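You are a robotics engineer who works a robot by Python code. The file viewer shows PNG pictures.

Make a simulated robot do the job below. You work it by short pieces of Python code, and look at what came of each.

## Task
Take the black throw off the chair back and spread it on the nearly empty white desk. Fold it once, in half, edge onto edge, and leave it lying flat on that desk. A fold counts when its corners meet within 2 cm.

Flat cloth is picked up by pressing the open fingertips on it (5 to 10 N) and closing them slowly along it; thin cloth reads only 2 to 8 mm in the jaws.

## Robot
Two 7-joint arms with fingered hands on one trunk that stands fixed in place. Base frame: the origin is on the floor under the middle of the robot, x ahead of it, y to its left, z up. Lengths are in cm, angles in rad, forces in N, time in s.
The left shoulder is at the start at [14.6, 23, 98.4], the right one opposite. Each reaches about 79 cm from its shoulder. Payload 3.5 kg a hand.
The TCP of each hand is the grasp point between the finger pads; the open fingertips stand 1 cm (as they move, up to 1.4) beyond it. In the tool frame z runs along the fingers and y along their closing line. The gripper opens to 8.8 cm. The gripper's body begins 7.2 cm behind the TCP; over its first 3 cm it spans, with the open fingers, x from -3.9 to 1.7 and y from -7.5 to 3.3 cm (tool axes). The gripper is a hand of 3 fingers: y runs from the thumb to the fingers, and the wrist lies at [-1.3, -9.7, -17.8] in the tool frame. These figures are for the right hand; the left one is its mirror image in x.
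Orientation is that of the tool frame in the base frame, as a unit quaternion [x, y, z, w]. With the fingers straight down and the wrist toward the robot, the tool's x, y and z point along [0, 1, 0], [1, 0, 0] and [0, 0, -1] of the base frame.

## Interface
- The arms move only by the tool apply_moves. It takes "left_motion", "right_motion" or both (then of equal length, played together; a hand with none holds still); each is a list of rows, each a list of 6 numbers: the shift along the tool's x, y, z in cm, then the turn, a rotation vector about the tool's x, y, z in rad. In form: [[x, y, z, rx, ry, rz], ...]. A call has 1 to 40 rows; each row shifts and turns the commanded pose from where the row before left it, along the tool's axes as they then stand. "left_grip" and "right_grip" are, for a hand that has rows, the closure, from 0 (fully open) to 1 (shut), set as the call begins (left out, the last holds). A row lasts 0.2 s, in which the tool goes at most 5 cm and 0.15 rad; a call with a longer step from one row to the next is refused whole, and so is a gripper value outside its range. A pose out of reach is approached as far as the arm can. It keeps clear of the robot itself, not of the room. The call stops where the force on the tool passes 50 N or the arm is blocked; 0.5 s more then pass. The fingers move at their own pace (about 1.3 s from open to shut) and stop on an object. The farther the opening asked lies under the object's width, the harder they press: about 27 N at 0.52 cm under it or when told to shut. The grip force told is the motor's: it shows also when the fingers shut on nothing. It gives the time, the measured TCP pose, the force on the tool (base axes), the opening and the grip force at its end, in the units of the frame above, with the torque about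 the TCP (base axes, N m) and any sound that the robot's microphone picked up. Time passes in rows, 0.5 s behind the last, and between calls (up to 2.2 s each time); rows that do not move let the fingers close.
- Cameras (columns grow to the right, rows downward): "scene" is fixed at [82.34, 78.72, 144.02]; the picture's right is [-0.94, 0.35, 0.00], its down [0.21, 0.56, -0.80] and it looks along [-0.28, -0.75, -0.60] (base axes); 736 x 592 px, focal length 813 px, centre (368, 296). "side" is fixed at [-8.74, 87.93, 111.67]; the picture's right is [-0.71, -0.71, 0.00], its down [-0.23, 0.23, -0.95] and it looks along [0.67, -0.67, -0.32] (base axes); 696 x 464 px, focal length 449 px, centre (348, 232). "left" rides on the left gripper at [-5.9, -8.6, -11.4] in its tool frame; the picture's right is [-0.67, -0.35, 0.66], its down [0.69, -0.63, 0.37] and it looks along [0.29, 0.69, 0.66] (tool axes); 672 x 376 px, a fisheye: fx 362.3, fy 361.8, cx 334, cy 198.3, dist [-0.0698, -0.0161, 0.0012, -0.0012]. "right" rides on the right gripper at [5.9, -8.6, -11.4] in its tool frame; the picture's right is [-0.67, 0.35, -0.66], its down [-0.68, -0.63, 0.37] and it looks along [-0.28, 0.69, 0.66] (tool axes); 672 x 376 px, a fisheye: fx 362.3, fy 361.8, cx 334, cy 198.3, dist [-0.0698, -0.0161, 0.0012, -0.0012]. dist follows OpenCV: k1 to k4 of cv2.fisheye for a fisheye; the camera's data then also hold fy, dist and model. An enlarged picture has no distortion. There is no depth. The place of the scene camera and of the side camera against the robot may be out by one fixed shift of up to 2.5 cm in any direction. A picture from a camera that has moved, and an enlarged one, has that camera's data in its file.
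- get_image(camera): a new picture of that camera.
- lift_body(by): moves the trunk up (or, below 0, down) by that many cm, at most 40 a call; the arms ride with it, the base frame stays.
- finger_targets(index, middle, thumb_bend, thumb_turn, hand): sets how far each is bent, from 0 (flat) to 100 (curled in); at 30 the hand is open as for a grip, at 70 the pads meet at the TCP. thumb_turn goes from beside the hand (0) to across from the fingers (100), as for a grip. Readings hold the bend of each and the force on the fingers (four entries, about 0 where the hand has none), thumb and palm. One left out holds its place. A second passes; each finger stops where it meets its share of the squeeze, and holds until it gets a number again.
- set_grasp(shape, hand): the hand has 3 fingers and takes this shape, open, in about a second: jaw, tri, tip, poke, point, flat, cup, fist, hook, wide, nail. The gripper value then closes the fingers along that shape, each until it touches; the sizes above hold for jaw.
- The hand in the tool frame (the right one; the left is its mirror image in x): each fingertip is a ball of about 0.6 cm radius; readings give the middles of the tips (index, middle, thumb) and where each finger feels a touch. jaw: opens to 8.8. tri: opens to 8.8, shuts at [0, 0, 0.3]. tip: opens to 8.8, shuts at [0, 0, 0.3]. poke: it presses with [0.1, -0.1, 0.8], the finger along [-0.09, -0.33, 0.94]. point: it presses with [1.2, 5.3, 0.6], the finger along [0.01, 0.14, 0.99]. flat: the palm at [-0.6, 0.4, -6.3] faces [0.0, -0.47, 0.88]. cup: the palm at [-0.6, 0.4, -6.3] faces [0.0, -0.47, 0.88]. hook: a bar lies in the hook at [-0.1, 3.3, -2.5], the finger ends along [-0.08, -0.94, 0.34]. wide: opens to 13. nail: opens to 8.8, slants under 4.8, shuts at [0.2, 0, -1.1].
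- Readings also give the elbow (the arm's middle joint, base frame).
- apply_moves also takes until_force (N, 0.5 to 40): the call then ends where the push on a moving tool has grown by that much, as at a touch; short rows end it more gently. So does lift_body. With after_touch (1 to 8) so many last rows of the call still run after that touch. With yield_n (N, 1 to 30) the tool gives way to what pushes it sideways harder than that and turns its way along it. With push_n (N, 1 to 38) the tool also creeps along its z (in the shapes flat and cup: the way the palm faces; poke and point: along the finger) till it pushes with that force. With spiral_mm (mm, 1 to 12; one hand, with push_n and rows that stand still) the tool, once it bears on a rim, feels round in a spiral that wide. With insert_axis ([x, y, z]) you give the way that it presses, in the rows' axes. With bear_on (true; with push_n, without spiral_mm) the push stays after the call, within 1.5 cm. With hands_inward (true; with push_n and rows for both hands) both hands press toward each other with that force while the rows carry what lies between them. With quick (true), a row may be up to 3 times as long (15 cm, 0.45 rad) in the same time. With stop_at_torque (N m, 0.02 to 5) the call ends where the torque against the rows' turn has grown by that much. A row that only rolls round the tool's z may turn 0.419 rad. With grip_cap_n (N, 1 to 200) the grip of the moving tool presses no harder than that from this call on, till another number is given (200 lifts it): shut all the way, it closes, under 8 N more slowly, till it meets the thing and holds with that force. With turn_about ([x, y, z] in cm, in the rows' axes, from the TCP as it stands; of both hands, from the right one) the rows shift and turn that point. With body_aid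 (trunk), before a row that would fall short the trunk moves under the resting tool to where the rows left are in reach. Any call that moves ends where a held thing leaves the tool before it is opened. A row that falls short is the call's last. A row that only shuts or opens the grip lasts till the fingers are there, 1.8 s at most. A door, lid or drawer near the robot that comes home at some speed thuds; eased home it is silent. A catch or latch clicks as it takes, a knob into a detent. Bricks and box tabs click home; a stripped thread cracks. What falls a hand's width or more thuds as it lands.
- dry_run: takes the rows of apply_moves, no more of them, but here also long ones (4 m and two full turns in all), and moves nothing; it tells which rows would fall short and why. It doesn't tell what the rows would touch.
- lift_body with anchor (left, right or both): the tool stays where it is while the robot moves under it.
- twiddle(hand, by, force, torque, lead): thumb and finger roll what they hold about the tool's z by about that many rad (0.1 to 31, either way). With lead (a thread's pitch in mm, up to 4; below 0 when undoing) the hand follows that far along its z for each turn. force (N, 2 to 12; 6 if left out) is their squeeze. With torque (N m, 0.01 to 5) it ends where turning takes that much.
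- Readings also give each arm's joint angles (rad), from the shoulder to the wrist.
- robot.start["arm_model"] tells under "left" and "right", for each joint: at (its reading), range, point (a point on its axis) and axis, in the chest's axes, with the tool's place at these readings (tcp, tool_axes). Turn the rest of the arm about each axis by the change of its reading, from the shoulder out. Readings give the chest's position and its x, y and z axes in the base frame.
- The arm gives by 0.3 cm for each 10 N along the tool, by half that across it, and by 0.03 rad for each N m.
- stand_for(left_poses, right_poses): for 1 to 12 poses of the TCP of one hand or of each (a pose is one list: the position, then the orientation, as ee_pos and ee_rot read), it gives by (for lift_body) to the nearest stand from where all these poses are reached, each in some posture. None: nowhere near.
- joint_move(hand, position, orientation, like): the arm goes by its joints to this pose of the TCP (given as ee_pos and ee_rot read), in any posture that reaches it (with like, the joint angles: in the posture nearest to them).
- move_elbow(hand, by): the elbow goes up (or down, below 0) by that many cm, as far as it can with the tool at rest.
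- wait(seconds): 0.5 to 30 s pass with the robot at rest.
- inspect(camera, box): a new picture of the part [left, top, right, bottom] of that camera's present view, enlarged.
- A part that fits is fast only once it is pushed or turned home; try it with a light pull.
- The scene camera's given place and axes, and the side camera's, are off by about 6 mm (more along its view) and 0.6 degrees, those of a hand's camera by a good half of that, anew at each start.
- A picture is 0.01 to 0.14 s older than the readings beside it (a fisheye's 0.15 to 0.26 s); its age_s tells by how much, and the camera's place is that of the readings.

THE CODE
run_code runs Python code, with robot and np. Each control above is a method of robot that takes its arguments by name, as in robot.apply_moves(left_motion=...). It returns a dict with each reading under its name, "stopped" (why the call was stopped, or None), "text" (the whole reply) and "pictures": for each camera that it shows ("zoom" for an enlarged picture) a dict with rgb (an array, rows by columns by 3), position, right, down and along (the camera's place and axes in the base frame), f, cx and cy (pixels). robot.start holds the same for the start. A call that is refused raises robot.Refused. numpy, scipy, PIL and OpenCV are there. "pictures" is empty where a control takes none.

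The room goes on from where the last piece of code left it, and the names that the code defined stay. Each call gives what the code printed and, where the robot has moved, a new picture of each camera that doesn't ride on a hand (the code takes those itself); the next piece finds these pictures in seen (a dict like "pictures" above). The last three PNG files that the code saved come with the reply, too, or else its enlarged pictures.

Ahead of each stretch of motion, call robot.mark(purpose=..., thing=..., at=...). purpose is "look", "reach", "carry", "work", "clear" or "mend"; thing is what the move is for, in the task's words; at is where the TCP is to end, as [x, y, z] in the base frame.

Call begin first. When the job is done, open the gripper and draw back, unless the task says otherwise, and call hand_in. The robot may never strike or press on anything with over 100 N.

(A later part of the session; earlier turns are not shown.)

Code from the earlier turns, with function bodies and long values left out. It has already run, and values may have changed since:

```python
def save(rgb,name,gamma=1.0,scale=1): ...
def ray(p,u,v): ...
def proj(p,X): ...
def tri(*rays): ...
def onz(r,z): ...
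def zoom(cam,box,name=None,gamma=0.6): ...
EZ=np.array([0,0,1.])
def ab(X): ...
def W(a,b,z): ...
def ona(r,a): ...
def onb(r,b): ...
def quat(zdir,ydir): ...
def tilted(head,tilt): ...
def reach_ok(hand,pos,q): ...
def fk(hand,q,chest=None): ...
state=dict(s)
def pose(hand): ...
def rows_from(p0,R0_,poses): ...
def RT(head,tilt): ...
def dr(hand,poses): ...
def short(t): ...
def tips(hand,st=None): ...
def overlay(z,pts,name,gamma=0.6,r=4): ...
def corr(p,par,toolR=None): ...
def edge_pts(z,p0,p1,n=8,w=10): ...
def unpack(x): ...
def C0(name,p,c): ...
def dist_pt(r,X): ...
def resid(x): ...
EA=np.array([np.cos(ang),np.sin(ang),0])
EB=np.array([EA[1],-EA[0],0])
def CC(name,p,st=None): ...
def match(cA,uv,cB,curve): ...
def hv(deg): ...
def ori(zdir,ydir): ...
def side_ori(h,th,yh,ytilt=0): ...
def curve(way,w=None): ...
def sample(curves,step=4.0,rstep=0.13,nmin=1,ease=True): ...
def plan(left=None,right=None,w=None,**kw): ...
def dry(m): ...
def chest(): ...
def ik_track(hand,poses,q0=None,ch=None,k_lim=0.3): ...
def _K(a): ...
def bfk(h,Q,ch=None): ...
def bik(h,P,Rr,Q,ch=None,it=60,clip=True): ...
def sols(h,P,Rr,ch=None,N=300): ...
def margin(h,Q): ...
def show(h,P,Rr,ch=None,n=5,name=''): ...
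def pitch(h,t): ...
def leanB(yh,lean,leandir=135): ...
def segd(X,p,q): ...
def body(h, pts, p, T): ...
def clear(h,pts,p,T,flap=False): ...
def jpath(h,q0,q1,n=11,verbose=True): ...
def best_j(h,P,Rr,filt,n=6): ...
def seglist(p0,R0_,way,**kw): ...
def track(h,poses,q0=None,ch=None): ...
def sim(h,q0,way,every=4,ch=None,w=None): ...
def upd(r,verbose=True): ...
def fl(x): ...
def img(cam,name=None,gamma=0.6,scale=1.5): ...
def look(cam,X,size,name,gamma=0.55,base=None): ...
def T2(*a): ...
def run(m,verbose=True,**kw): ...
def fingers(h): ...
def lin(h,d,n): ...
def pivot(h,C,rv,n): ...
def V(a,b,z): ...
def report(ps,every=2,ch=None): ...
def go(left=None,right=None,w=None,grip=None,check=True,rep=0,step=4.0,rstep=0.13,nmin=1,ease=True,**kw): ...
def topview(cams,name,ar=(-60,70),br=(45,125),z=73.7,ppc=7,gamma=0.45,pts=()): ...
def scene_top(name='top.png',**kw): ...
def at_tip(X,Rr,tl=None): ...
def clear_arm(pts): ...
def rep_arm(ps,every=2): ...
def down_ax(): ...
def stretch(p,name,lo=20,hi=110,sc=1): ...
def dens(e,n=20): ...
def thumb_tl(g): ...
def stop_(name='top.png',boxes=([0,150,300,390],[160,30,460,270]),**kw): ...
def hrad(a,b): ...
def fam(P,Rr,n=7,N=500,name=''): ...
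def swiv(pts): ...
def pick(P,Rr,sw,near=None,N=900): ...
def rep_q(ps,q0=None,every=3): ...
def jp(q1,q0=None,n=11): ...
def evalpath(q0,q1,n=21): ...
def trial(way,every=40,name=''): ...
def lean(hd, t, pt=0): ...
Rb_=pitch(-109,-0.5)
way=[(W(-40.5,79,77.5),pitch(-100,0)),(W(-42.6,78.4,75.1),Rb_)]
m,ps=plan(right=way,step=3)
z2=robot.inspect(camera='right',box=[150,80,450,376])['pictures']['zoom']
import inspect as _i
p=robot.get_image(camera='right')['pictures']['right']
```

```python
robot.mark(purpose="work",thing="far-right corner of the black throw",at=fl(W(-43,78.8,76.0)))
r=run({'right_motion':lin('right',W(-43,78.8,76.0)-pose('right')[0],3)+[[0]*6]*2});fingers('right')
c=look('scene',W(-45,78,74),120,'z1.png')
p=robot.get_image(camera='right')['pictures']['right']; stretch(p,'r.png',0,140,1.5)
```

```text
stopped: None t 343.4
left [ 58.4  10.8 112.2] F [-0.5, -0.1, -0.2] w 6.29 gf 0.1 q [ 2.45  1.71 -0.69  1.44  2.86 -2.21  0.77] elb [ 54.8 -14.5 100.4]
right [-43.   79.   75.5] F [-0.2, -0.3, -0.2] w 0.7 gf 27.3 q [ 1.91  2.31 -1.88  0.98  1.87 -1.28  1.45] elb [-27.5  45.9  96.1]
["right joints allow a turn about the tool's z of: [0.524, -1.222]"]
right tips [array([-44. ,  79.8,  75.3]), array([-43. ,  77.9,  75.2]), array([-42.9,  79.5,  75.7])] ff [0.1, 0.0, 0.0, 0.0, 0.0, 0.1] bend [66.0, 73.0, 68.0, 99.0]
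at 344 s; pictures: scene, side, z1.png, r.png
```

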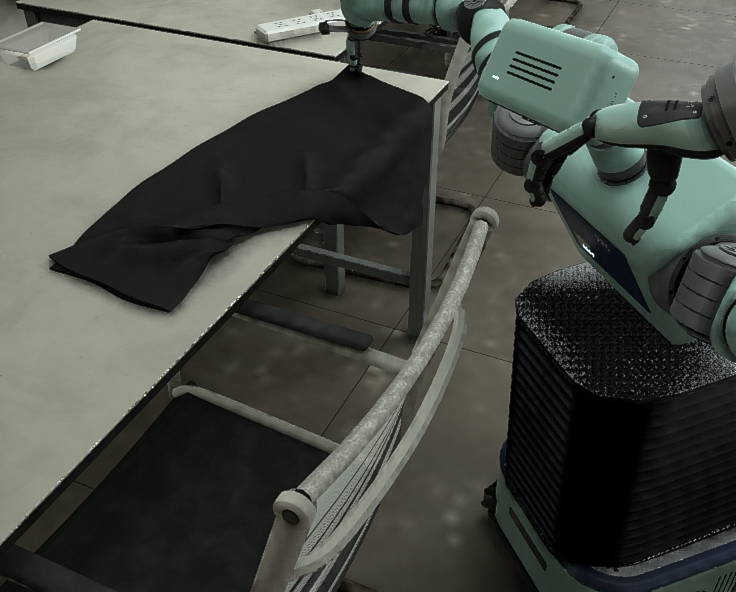

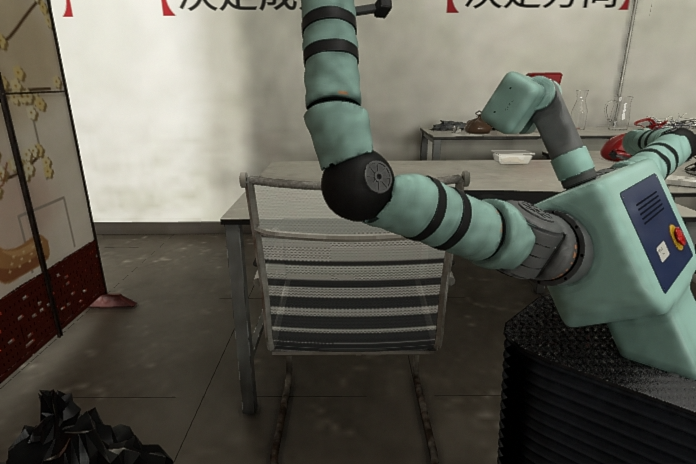

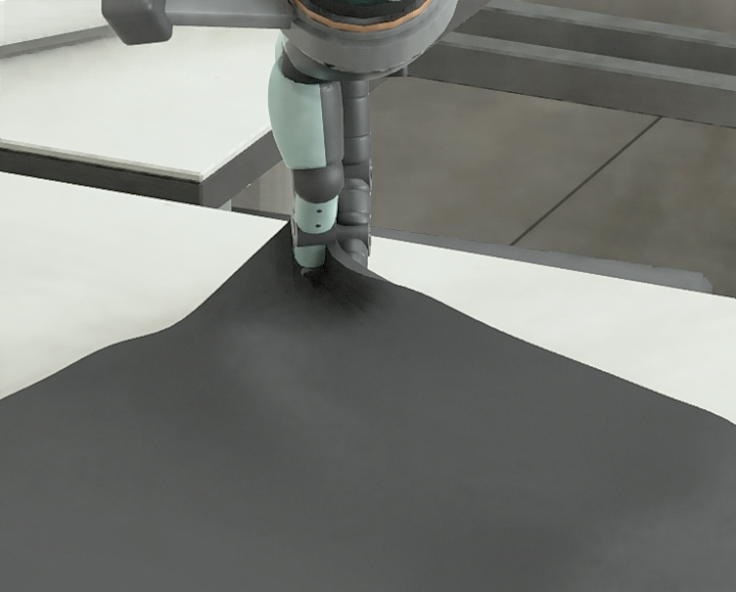

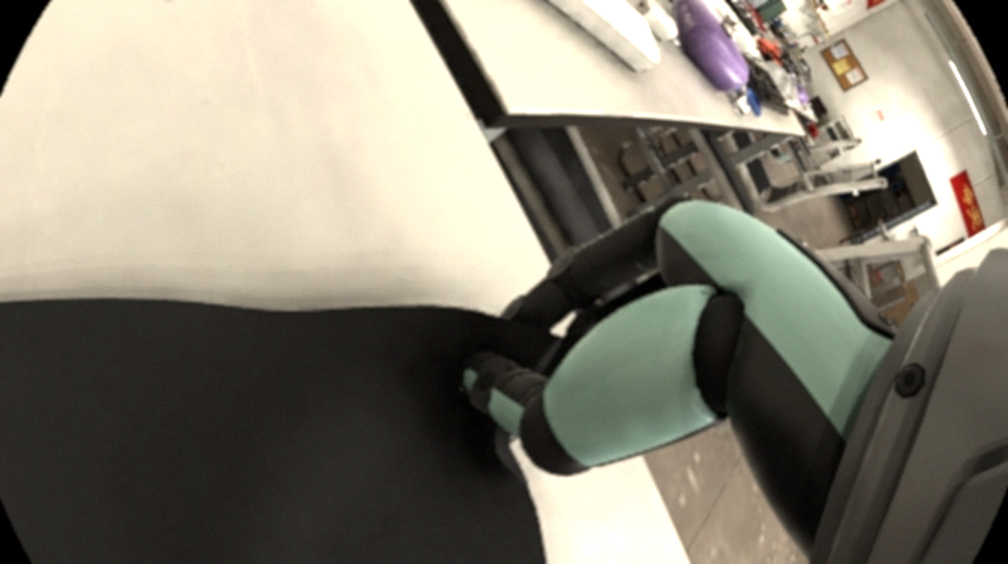

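```python
for (a_,b_,pt_) in [(-45.3,89.8,25),(-45.3,89.8,30),(-45.3,90.8,30)]:
    m,ps=plan(right=[(W(-44.3,84,76.3),pitch(-100,pt_*0.5)),(W(a_,b_,75.6),pitch(-90,pt_))],step=1.2,rstep=0.06)
    print(a_,b_,pt_);dry(m);rep_q(ps,every=5)
```

```text
-45.3 89.8 25
12 rows: ['every row is in reach']
4 [-44.1  83.   76.3] el [-26.  48.  96.] sw57 [ 1.9   2.24 -1.94  0.95  1.67 -1.05  1.41] e0.0 desk 13.1 chair 36.1
9 [-45.1  88.2  75.9] el [-24.  50.  95.] sw44 [ 1.91  2.1  -2.17  0.8   1.54 -0.65  1.36] e0.0 desk 9.9 chair 35.7
11 [-45.3  89.8  75.6] el [-23.  52.  94.] sw34 [ 1.89  2.03 -2.31  0.73  1.58 -0.49  1.34] e0.0 desk 8.6 chair 35.4
-45.3 89.8 30
13 rows: ['every row is in reach']
4 [-44.   82.5  76.2] el [-27.  47.  96.] sw57 [ 1.88  2.26 -1.93  1.    1.63 -1.05  1.47] e0.0 desk 12.9 chair 36.1
9 [-45.   87.5  76. ] el [-25.  49.  95.] sw45 [ 1.85  2.16 -2.09  0.93  1.34 -0.69  1.57] e0.0 desk 9.3 chair 35.8
12 [-45.3  89.8  75.6] el [-24.  51.  94.] sw35 [ 1.81  2.06 -2.23  0.84  1.19 -0.5   1.73] e0.0 desk 7.1 chair 35.6
-45.3 90.8 30
13 rows: ['every row is in reach']
4 [-44.   82.5  76.2] el [-27.  47.  96.] sw57 [ 1.88  2.26 -1.92  1.01  1.63 -1.05  1.47] e0.0 desk 12.9 chair 36.1
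9 [-45.   87.9  76. ] el [-25.  50.  95.] sw44 [ 1.85  2.13 -2.11  0.89  1.37 -0.68  1.54] e0.0 desk 9.3 chair 35.8
12 [-45.3  90.8  75.6] el [-22.  52.  94.] sw29 [ 1.8   1.99 -2.31  0.75  1.34 -0.44  1.64] e0.0 desk 7.1 chair 35.4
at 344 s; pictures: scene, side
```

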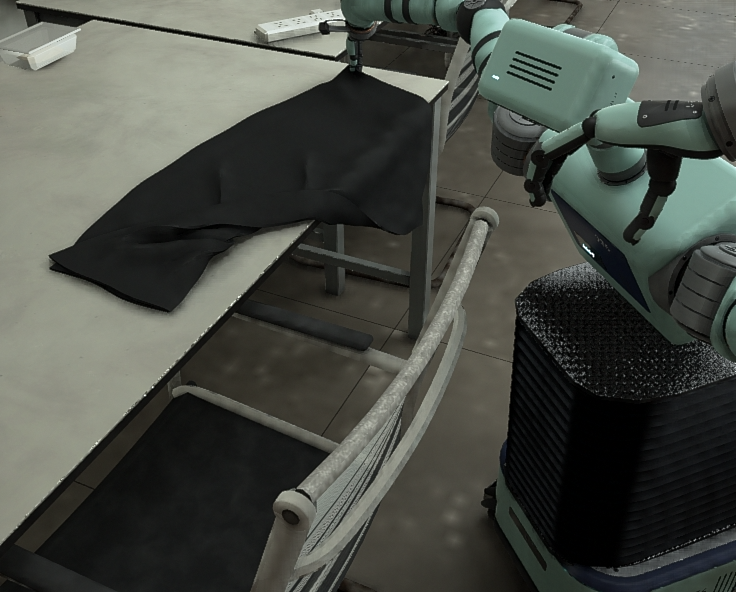

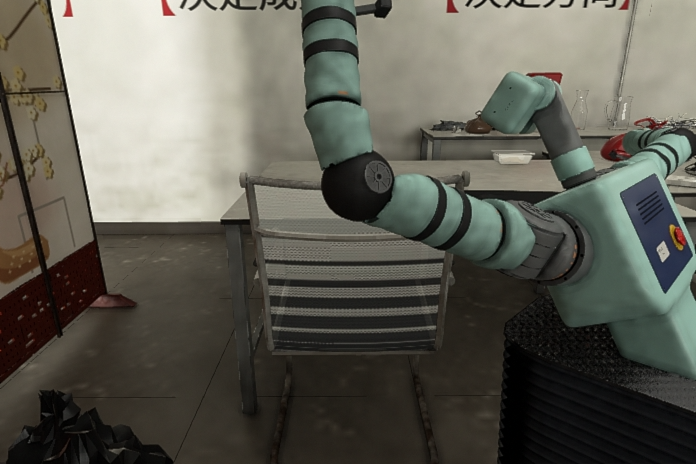

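```python
robot.mark(purpose="work",thing="far-right corner of the black throw",at=fl(W(-45.3,89.8,75.7)))
r=go(right=[(W(-44.3,84,76.3),pitch(-100,12.5)),(W(-45.3,89.8,75.7),pitch(-90,25))],step=1.2,rstep=0.06);fingers('right')
cs=stop_()
c=look('scene',W(-45,85,74),150,'z1.png')
p=robot.get_image(camera='right')['pictures']['right']; stretch(p,'r.png',0,140,1.5)
```

```text
stopped: None t 346.7
left [ 58.3  10.6 112.2] F [0.3, 0.2, 0.1] w 6.29 gf 0.1 q [ 2.45  1.71 -0.69  1.44  2.86 -2.21  0.77] elb [ 54.8 -14.5 100.4]
right [-45.3  89.9  75.8] F [0.5, 1.1, 0.3] w 0.69 gf 26.7 q [ 1.86  2.04 -2.27  0.72  1.6  -0.49  1.31] elb [-23.2  51.4  93.9]
["right joints allow a turn about the tool's z of: [0.524, -0.175]"]
right tips [array([-46. ,  91. ,  76.3]), array([-45.6,  88.9,  75.4]), array([-44.9,  90.5,  76.3])] ff [0.1, 0.0, 0.0, 0.0, 0.0, 0.1] bend [66.0, 74.0, 69.0, 99.0]
at 349 s; pictures: scene, side, top.png, z1.png, r.png
```

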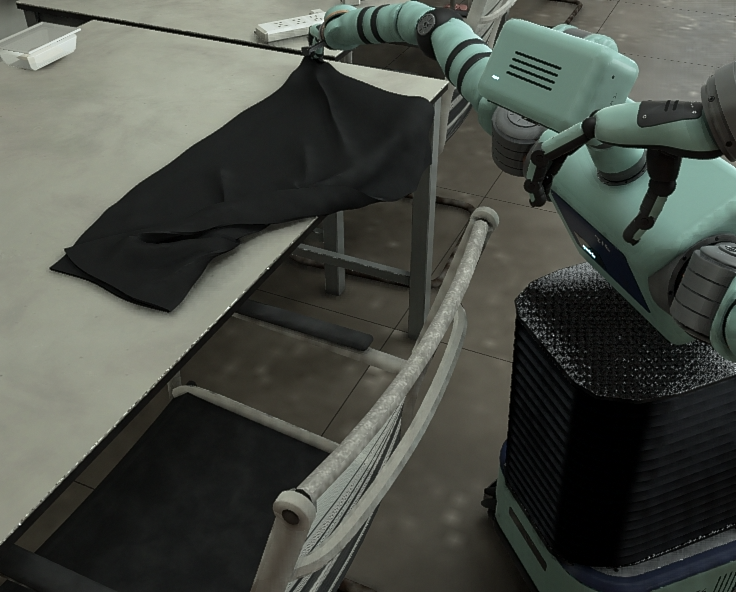

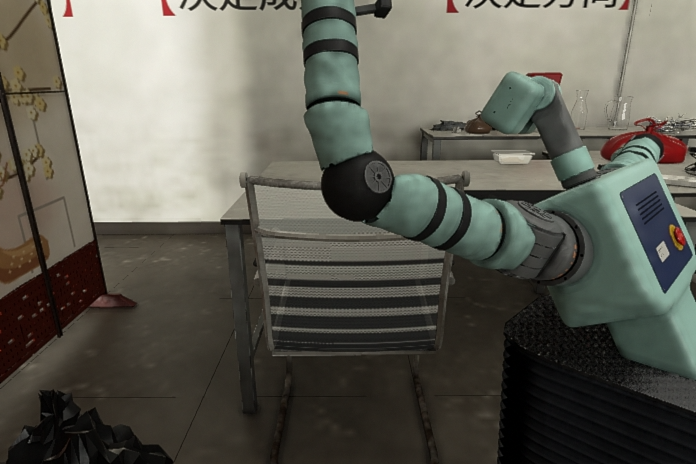

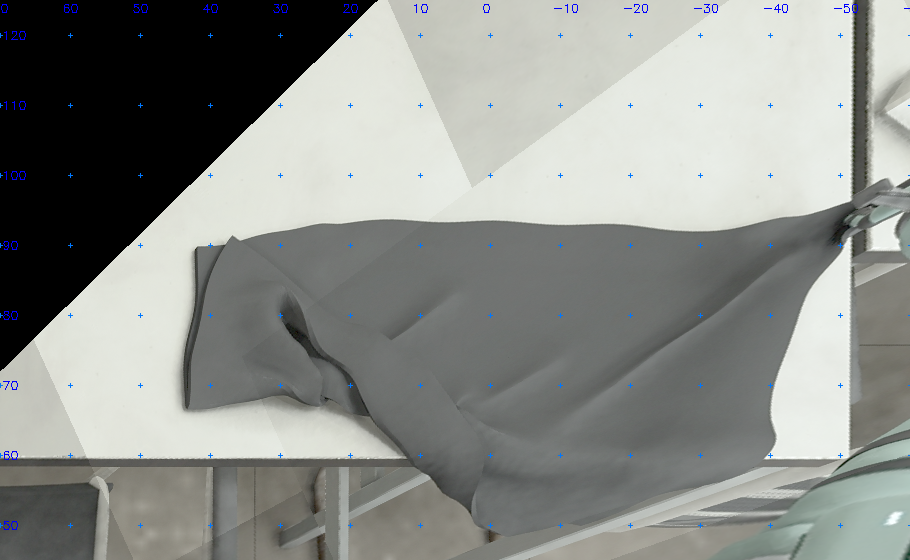

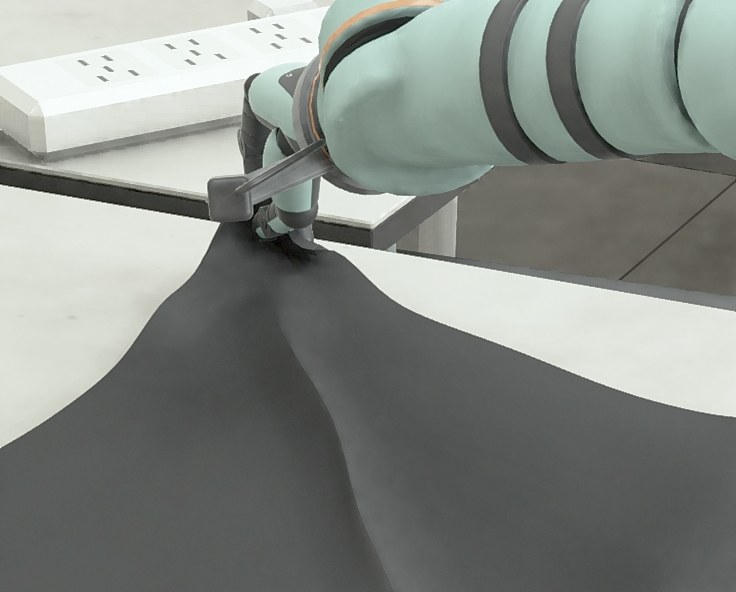

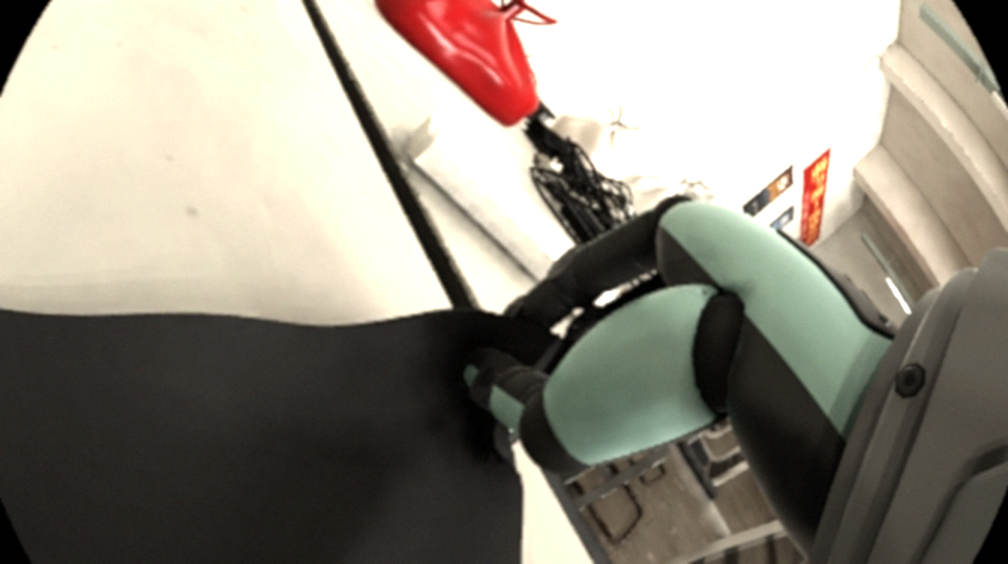

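```python
robot.mark(purpose="clear",thing="far-right corner of the black throw",at=fl(W(-44.5,88.5,83)))
P,Rr=pose('right')
r=run({'right_motion':lin('right',[0,0,1.6],5)},right_grip=0.4);fingers('right')
r=go(right=[(W(-44.5,88.5,83),pitch(-88,27))],step=2.0);fingers('right')
cs=stop_()
c=look('scene',W(-45,85,74),150,'z1.png')
p=robot.get_image(camera='right')['pictures']['right']; stretch(p,'r.png',0,140,1.5)
```

```text
stopped: None t 350.6
left [ 58.3  10.6 112.2] F [-0.9, 0.3, 0.5] w 6.29 gf 0.0 q [ 2.45  1.71 -0.69  1.44  2.86 -2.21  0.77] elb [ 54.8 -14.5 100.4]
right [-45.5  89.8  77.3] F [0.1, 0.9, 0.0] w 5.2 gf 0.0 q [ 1.88  2.06 -2.21  0.71  1.61 -0.54  1.25] elb [-23.2  51.   94.4]
["right joints allow a turn about the tool's z of: [0.524, -0.175]"]
right tips [array([-47.4,  92.4,  78.4]), array([-48.4,  91.4,  78.4]), array([-43.5,  87.7,  75.8])] ff [0.1, 0.0, 0.0, 0.1, 0.0, 0.1] bend [46.0, 46.0, 47.0, 100.0]
stopped: None t 352.2
left [ 58.3  10.6 112.2] F [0.0, -0.5, -0.2] w 6.29 gf 0.1 q [ 2.45  1.71 -0.69  1.44  2.86 -2.21  0.77] elb [ 54.8 -14.5 100.4]
right [-44.4  88.4  83.1] F [-0.1, 0.6, 0.2] w 5.19 gf 0.1 q [ 1.84  2.24 -1.83  0.91  1.37 -0.74  1.27] elb [-26.4  47.4  96.3]
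["right joints allow a turn about the tool's z of: [0.698, -0.175]"]
right tips [array([-46.1,  91. ,  84.3]), array([-47.2,  89.9,  84.3]), array([-42.4,  86.2,  81.4])] ff [0.1, 0.0, 0.0, 0.1, 0.0, 0.0] bend [46.0, 46.0, 47.0, 100.0]
at 352 s; pictures: scene, side, top.png, z1.png, r.png
```

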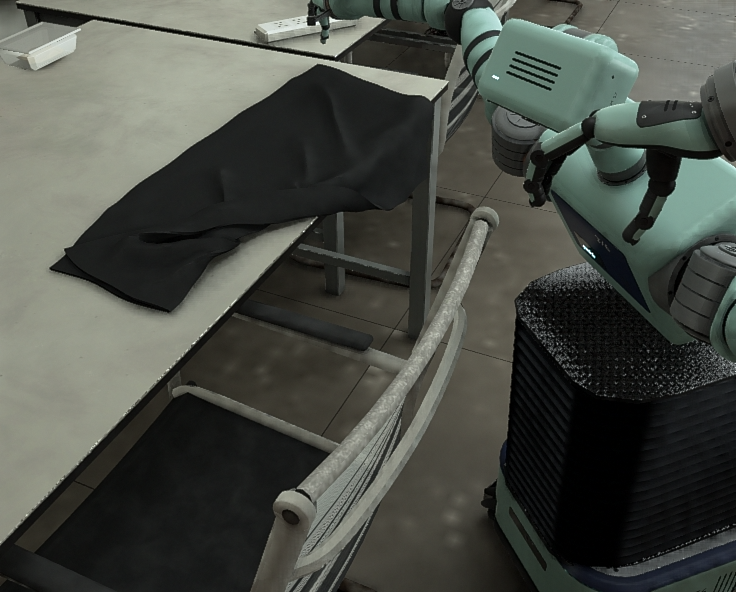

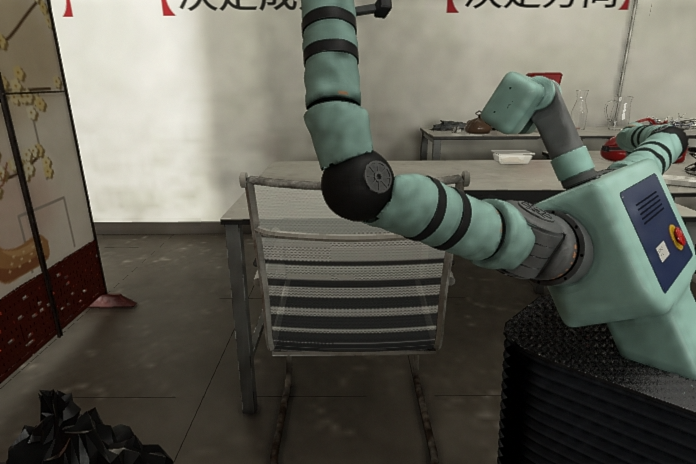

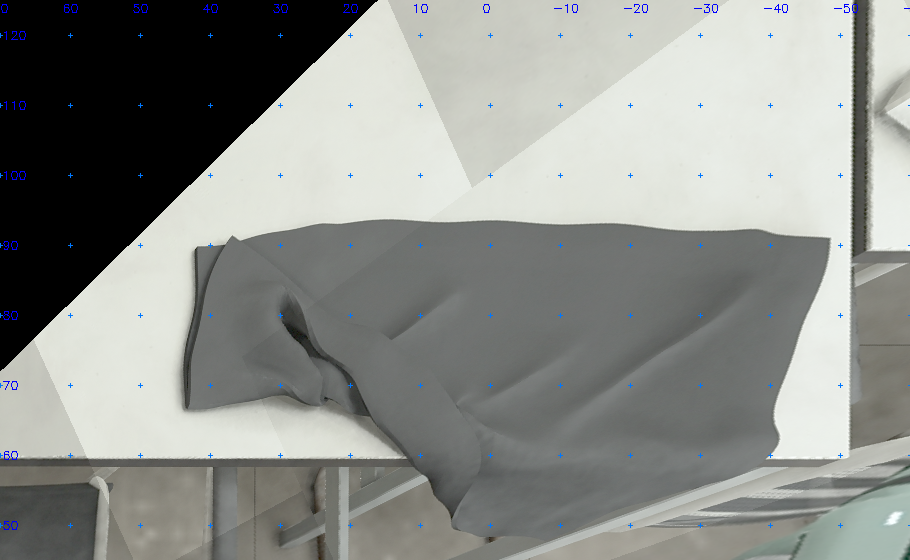

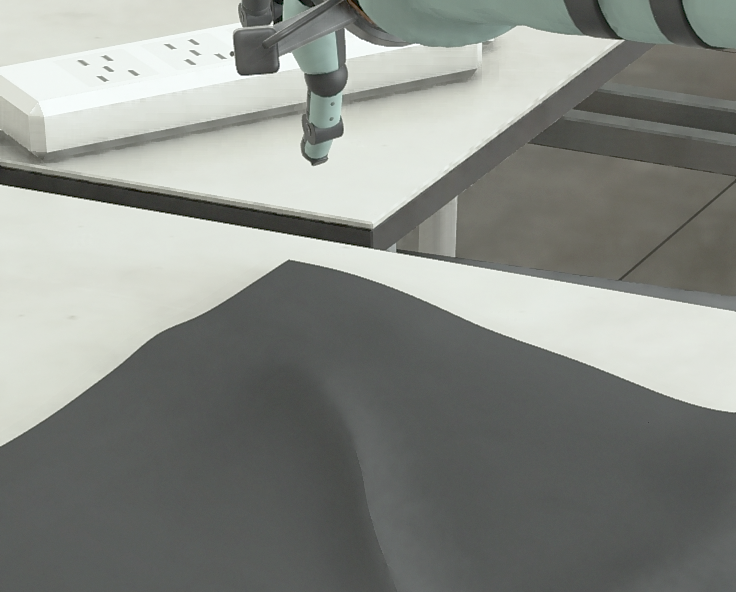

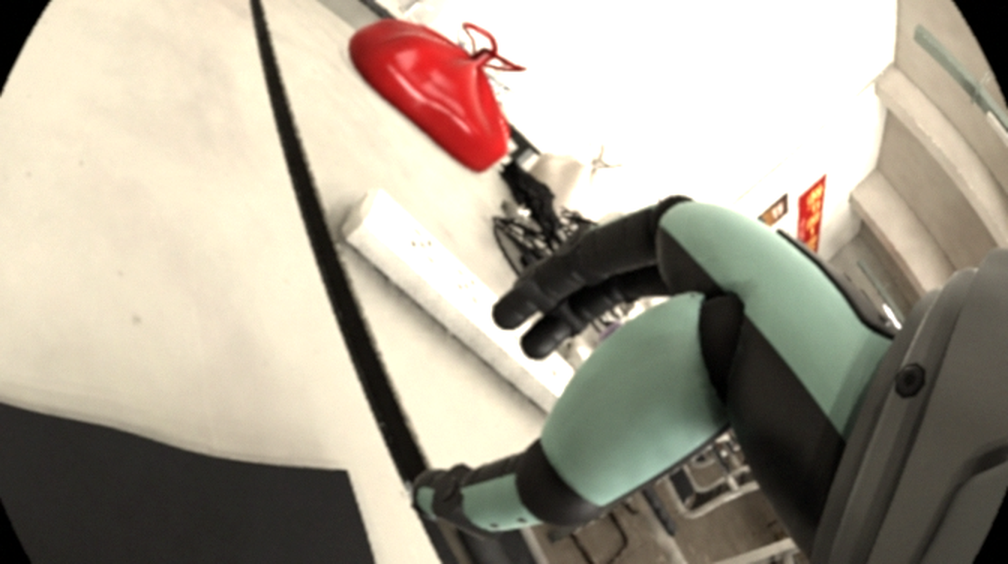

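```python
z=robot.inspect(camera='scene',box=[270,60,470,240])['pictures']['zoom'];cS=CC('scene',z);stretch(z,'z1.png',0,110,1.3)
pl=robot.get_image(camera='left')['pictures']['left'];stretch(pl,'l.png',0,200,1.5)
cL=CC('left',pl)
for X in [W(-40,59,73),W(-35,58,58),W(0,58,68)]:
    print(proj(cL,X),proj(cS,X), proj(CC('side',seen['side']),X))
print(z['rgb'].shape)
```

```text
[639.467 -22.816] [576.78  142.428] [671.773 218.575]
[655.224  22.575] [553.826 385.877] [646.517 266.463]
[608.47   49.141] [327.747 506.072] [536.548 235.962]
(592, 736, 3)
at 352 s; pictures: z1.png, l.png
```

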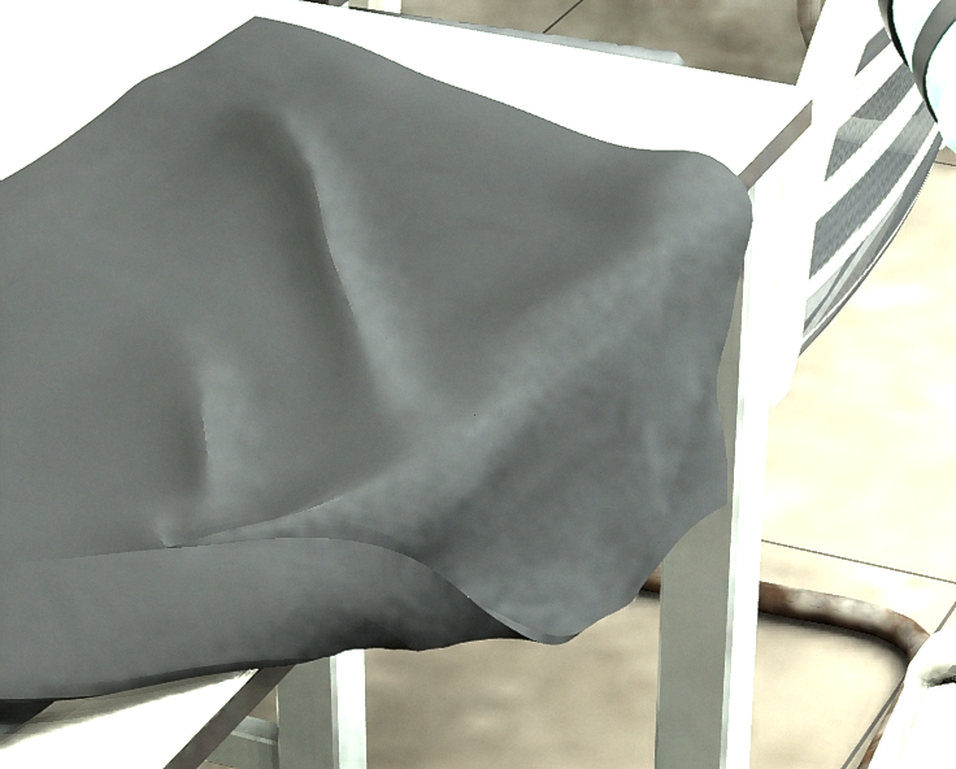

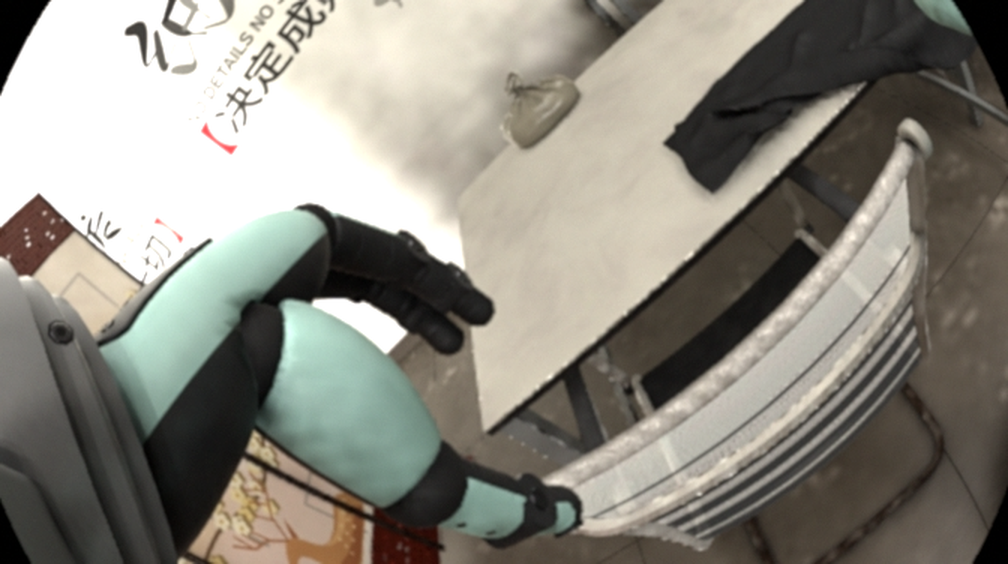

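```python
zl=robot.inspect(camera='left',box=[590,0,672,70])['pictures']['zoom'];cL=CC('left',zl);stretch(zl,'l.png',0,160,1.3)
zs=robot.inspect(camera='side',box=[580,200,696,300])['pictures']['zoom'];cD=CC('side',zs);stretch(zs,'s.png',0,160,1.3)
print(zl['rgb'].shape,zs['rgb'].shape)
for b in (60,58,56,54,52):
    o,d=ray(cS,558,387) if False else (None,None)
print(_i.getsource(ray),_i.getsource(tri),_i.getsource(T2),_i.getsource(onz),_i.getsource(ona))
```

```text
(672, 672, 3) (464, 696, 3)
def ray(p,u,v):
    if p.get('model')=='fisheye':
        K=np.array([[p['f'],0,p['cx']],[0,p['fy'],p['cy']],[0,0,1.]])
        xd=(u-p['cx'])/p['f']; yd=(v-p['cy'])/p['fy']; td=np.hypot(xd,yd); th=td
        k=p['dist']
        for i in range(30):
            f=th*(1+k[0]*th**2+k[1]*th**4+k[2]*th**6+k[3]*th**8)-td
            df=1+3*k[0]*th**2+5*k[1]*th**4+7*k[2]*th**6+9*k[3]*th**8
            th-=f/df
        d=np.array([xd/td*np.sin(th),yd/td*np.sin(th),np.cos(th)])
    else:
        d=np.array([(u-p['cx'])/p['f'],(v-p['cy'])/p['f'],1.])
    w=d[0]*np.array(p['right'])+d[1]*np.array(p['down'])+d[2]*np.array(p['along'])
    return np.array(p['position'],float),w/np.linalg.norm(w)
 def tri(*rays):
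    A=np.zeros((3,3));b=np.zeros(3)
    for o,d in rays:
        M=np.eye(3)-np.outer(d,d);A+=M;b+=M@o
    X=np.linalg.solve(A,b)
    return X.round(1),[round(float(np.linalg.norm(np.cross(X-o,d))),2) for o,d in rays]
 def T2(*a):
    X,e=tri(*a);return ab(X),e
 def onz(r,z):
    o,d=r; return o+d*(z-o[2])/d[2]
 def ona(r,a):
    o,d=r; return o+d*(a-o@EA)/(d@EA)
at 352 s; pictures: l.png, s.png
```

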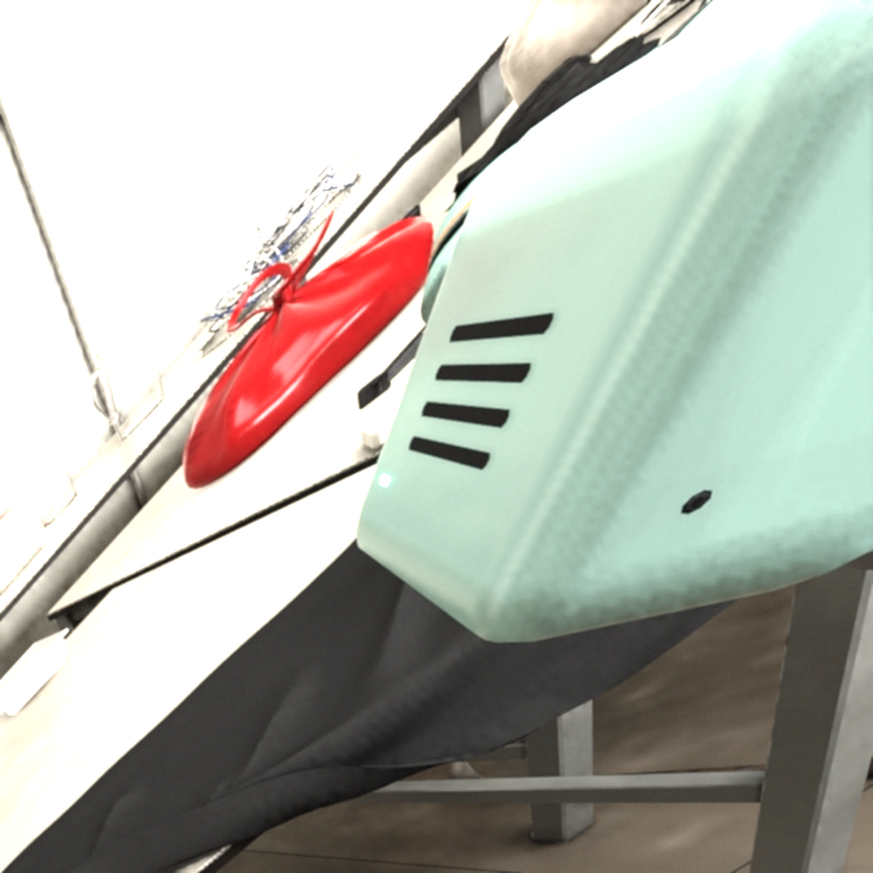

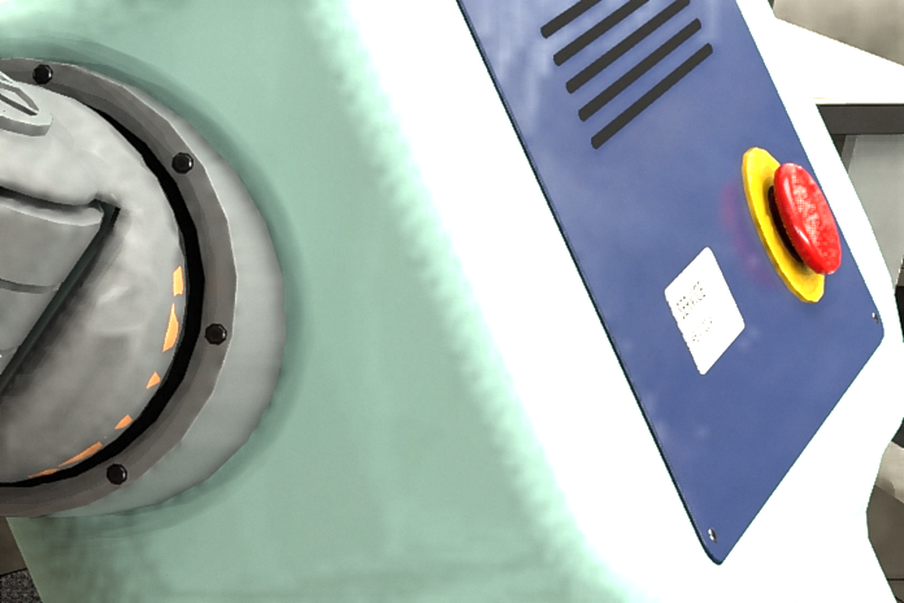

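```python
rC=ray(cS,725/1.3,503/1.3)
for z_ in (56,58,60,62,64): print(z_,ab(onz(rC,z_)))
# bottom edge points
for uv in [(680,540),(635,600),(560,643),(470,597),(718,390),(745,260),(752,210),(690,152)]:
    r_=ray(cS,uv[0]/1.3,uv[1]/1.3);print(uv,[ab(onz(r_,z_)) for z_ in (60,64,68,72,75)])
print(state['right_joint angles'],ab(pose('right')[0]))
print(robot.start['arm_model']['right'] if False else [j['range'] for j in robot.start['arm_model']['right']['joints']] if 'joints' in robot.start['arm_model']['right'] else robot.start['arm_model']['right'])
```

```text
56 [-38.4  59.   56. ]
58 [-35.   57.7  58. ]
60 [-31.5  56.4  60. ]
62 [-28.1  55.2  62. ]
64 [-24.6  53.9  64. ]
(680, 540) [array([-27.1,  57.1,  60. ]), array([-20.4,  54.6,  64. ]), array([-13.7,  52. ,  68. ]), array([-7. , 49.5, 72. ]), array([-2. , 47.6, 75. ])]
(635, 600) [array([-20.8,  56.9,  60. ]), array([-14.4,  54.4,  64. ]), array([-8. , 51.8, 68. ]), array([-1.7, 49.3, 72. ]), array([ 3.1, 47.4, 75. ])]
(560, 643) [array([-15.7,  58.6,  60. ]), array([-9.6, 56. , 64. ]), array([-3.4, 53.3, 68. ]), array([ 2.7, 50.7, 72. ]), array([ 7.3, 48.8, 75. ])]
(470, 597) [array([-17.9,  64.2,  60. ]), array([-11.6,  61.3,  64. ]), array([-5.4, 58.4, 68. ]), array([ 0.9, 55.5, 72. ]), array([ 5.6, 53.4, 75. ])]
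(718, 390) [array([-42.8,  61.3,  60. ]), array([-35.4,  58.5,  64. ]), array([-27.9,  55.8,  68. ]), array([-20.5,  53. ,  72. ]), array([-14.9,  51. ,  75. ])]
(745, 260) [array([-58.4,  65.7,  60. ]), array([-50.2,  62.7,  64. ]), array([-42. ,  59.8,  68. ]), array([-33.8,  56.8,  72. ]), array([-27.7,  54.6,  75. ])]
(752, 210) [array([-64.9,  67.8,  60. ]), array([-56.4,  64.7,  64. ]), array([-47.9,  61.6,  68. ]), array([-39.4,  58.6,  72. ]), array([-33. ,  56.3,  75. ])]
(690, 152) [array([-71.1,  74.1,  60. ]), array([-62.3,  70.8,  64. ]), array([-53.5,  67.4,  68. ]), array([-44.8,  64. ,  72. ]), array([-38.2,  61.5,  75. ])]
[1.843, 2.238, -1.826, 0.909, 1.374, -0.735, 1.271] [-44.4  88.4  83.1]
{'at': [2.70805, 1.13603, -1.42995, 1.87134, -2.03034, 1.97309, -2.47243], 'range': [[-1.15192, 2.96706], [-0.40143, 2.56563], [-2.56563, 2.56563], [0.03491, 2.51327], [-2.86234, 2.86234], [-2.86234, 2.86234], [-3.00197, 3.00197]], 'point': [[3.55, -17.38, -0.01], [4.38, -23.0, 3.61], [6.89, -27.78, 10.85], [13.27, -36.5, 29.18], [15.0, -28.39, 34.01], [16.72, -9.59, 38.65], [21.46, -9.58, 35.87]], 'axis': [[-0.001, -0.9556, 0.2948], [0.9093, -0.1236, -0.3975], [0.2783, -0.5296, 0.8013], [-0.9437, 0.0044, 0.3307], [0.0883, 0.967, 0.2389], [0.1592, 0.6796, -0.7161], [0.8628, 0.0012, -0.5055]], 'slides': [False, False, False, False, False, False, False], 'tcp': [32.5, -8.3, 25.97], 'tool_axes': [[-0.0012, 1.0, 0.0003], [0.923, 0.001, 0.3849], [0.3849, 0.0008, -0.923]]}
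at 352 s; pictures: none, as the robot has not moved
```

```python
def pinchR(th,ph):
    d=np.cos(np.radians(th))*EA+np.sin(np.radians(th))*EZ
    z=np.cos(np.radians(ph))*d+np.sin(np.radians(ph))*EB
    y=np.sin(np.radians(ph))*d-np.cos(np.radians(ph))*EB
    return ori(z,y)
def fam2(P,Rr,N=600,name='',ts=(-150,-120,-95,-70,-45,-20,20,45,70,95,120,150)):
    Q,pts=sols('right',P,Rr,N=N);print(name,ab(P),len(Q))
    if not len(Q): return
    sw=np.array([swiv(p) for p in pts])
    for sg in (-1,1):
      for br in (0,1):
        k=np.where((np.sign(Q[:,5])==sg)&((Q[:,1]>1.9)==br))[0]
        if not len(k): continue
        for t in ts:
            j=k[np.argmin(abs(sw[k]-t))]
            if abs(sw[j]-t)<12: print('   sw%4.0f'%sw[j],Q[j].round(2),'el',ab(pts[j,3]).round(0),'wr',ab(pts[j,5]).round(0),'m',margin('right',Q[j]).min().round(2),'desk',clear_arm(pts[j]))
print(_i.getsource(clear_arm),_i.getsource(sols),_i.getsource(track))
for th,ph in [(103,45),(103,60),(120,50),(30,45),(0,45)]:
    fam2(W(-31,57.3,62),pinchR(th,ph),name=str((th,ph)))
```

```text
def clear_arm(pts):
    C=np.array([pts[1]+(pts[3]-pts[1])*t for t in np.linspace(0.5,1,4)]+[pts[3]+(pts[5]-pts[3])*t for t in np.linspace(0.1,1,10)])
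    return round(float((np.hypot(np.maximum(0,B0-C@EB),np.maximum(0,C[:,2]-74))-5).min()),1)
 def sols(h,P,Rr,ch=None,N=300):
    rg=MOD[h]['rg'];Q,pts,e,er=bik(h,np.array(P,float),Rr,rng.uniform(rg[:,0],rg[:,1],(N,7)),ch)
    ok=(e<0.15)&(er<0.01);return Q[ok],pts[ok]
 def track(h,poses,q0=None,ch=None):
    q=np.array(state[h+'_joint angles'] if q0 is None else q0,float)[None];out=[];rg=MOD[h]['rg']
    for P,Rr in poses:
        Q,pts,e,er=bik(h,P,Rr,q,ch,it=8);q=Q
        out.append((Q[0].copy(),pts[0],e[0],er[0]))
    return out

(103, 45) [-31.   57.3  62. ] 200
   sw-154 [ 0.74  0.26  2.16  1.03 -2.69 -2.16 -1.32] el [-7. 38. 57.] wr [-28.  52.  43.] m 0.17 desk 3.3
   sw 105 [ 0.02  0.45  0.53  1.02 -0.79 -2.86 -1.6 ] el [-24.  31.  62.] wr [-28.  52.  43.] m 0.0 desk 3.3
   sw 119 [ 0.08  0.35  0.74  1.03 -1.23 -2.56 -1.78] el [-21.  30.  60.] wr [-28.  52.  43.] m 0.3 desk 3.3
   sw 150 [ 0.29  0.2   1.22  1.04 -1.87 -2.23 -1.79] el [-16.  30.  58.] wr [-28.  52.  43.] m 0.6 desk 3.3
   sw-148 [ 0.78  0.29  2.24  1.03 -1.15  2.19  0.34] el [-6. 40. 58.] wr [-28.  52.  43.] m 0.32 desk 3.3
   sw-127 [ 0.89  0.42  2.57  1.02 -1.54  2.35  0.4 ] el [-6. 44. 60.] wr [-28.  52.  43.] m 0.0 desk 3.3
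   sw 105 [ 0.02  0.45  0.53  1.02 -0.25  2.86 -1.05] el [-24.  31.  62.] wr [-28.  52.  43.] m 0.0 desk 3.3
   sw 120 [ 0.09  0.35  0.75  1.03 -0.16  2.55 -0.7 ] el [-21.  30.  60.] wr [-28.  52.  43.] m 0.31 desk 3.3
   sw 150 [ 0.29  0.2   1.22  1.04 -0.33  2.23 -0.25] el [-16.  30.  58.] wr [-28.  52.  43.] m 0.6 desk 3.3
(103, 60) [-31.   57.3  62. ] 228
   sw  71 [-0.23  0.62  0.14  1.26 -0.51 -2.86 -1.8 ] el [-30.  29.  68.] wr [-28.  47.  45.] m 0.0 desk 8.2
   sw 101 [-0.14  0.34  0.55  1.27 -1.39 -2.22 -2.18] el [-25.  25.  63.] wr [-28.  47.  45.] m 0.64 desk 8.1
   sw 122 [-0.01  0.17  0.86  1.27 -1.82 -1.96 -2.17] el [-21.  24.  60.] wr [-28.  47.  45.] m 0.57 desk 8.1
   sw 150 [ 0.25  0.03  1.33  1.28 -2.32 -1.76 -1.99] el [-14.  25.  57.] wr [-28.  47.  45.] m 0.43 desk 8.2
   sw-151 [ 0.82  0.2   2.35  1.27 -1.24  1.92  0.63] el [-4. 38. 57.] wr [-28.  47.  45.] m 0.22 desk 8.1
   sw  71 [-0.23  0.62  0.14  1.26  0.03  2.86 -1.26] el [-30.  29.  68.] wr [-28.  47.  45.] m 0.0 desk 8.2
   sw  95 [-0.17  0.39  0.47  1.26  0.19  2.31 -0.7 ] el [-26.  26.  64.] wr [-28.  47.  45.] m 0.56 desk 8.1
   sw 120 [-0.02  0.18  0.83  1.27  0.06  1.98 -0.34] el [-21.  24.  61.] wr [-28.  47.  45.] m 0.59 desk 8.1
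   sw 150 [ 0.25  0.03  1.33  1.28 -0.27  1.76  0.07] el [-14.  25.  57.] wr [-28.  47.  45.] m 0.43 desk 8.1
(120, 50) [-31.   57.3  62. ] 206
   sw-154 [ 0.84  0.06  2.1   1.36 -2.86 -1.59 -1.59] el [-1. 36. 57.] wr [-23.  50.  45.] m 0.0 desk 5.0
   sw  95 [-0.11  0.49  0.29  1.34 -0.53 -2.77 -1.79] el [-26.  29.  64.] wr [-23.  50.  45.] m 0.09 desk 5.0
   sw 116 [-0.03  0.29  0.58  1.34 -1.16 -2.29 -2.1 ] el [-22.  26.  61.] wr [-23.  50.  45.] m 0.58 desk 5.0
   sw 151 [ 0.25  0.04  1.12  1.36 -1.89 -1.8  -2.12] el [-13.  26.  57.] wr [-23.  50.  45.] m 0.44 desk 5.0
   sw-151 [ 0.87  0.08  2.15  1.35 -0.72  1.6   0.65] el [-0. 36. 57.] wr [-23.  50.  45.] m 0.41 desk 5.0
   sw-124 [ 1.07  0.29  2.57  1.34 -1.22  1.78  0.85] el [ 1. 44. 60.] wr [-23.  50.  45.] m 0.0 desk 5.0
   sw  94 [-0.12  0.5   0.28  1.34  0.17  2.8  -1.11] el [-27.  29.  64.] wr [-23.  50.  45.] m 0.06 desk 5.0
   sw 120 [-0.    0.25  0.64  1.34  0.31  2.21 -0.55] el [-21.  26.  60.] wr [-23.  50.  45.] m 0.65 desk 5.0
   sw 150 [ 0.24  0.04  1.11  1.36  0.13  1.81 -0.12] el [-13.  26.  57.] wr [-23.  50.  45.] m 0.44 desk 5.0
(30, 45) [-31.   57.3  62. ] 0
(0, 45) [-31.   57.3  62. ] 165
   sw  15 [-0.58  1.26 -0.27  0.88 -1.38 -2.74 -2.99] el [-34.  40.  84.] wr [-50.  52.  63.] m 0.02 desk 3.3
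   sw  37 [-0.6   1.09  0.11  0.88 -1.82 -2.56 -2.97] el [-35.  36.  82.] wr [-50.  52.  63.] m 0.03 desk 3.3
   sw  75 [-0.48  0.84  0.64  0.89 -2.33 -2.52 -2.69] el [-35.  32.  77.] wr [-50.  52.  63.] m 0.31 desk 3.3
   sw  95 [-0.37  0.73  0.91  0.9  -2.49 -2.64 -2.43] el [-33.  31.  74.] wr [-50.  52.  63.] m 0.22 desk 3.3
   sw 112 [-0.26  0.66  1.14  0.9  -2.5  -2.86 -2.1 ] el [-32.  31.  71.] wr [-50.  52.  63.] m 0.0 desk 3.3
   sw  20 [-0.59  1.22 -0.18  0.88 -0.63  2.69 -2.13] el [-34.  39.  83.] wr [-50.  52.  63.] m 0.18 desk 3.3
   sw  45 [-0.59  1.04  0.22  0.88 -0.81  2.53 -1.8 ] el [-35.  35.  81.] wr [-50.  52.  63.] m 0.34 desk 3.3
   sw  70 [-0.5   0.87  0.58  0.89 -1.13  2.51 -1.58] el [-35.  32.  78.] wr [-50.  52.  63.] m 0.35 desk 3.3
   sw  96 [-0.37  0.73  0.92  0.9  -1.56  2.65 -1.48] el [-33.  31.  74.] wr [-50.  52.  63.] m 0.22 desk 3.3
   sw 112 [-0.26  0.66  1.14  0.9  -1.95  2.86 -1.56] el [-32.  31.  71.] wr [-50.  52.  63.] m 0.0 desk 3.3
at 352 s; pictures: none, as the robot has not moved
```

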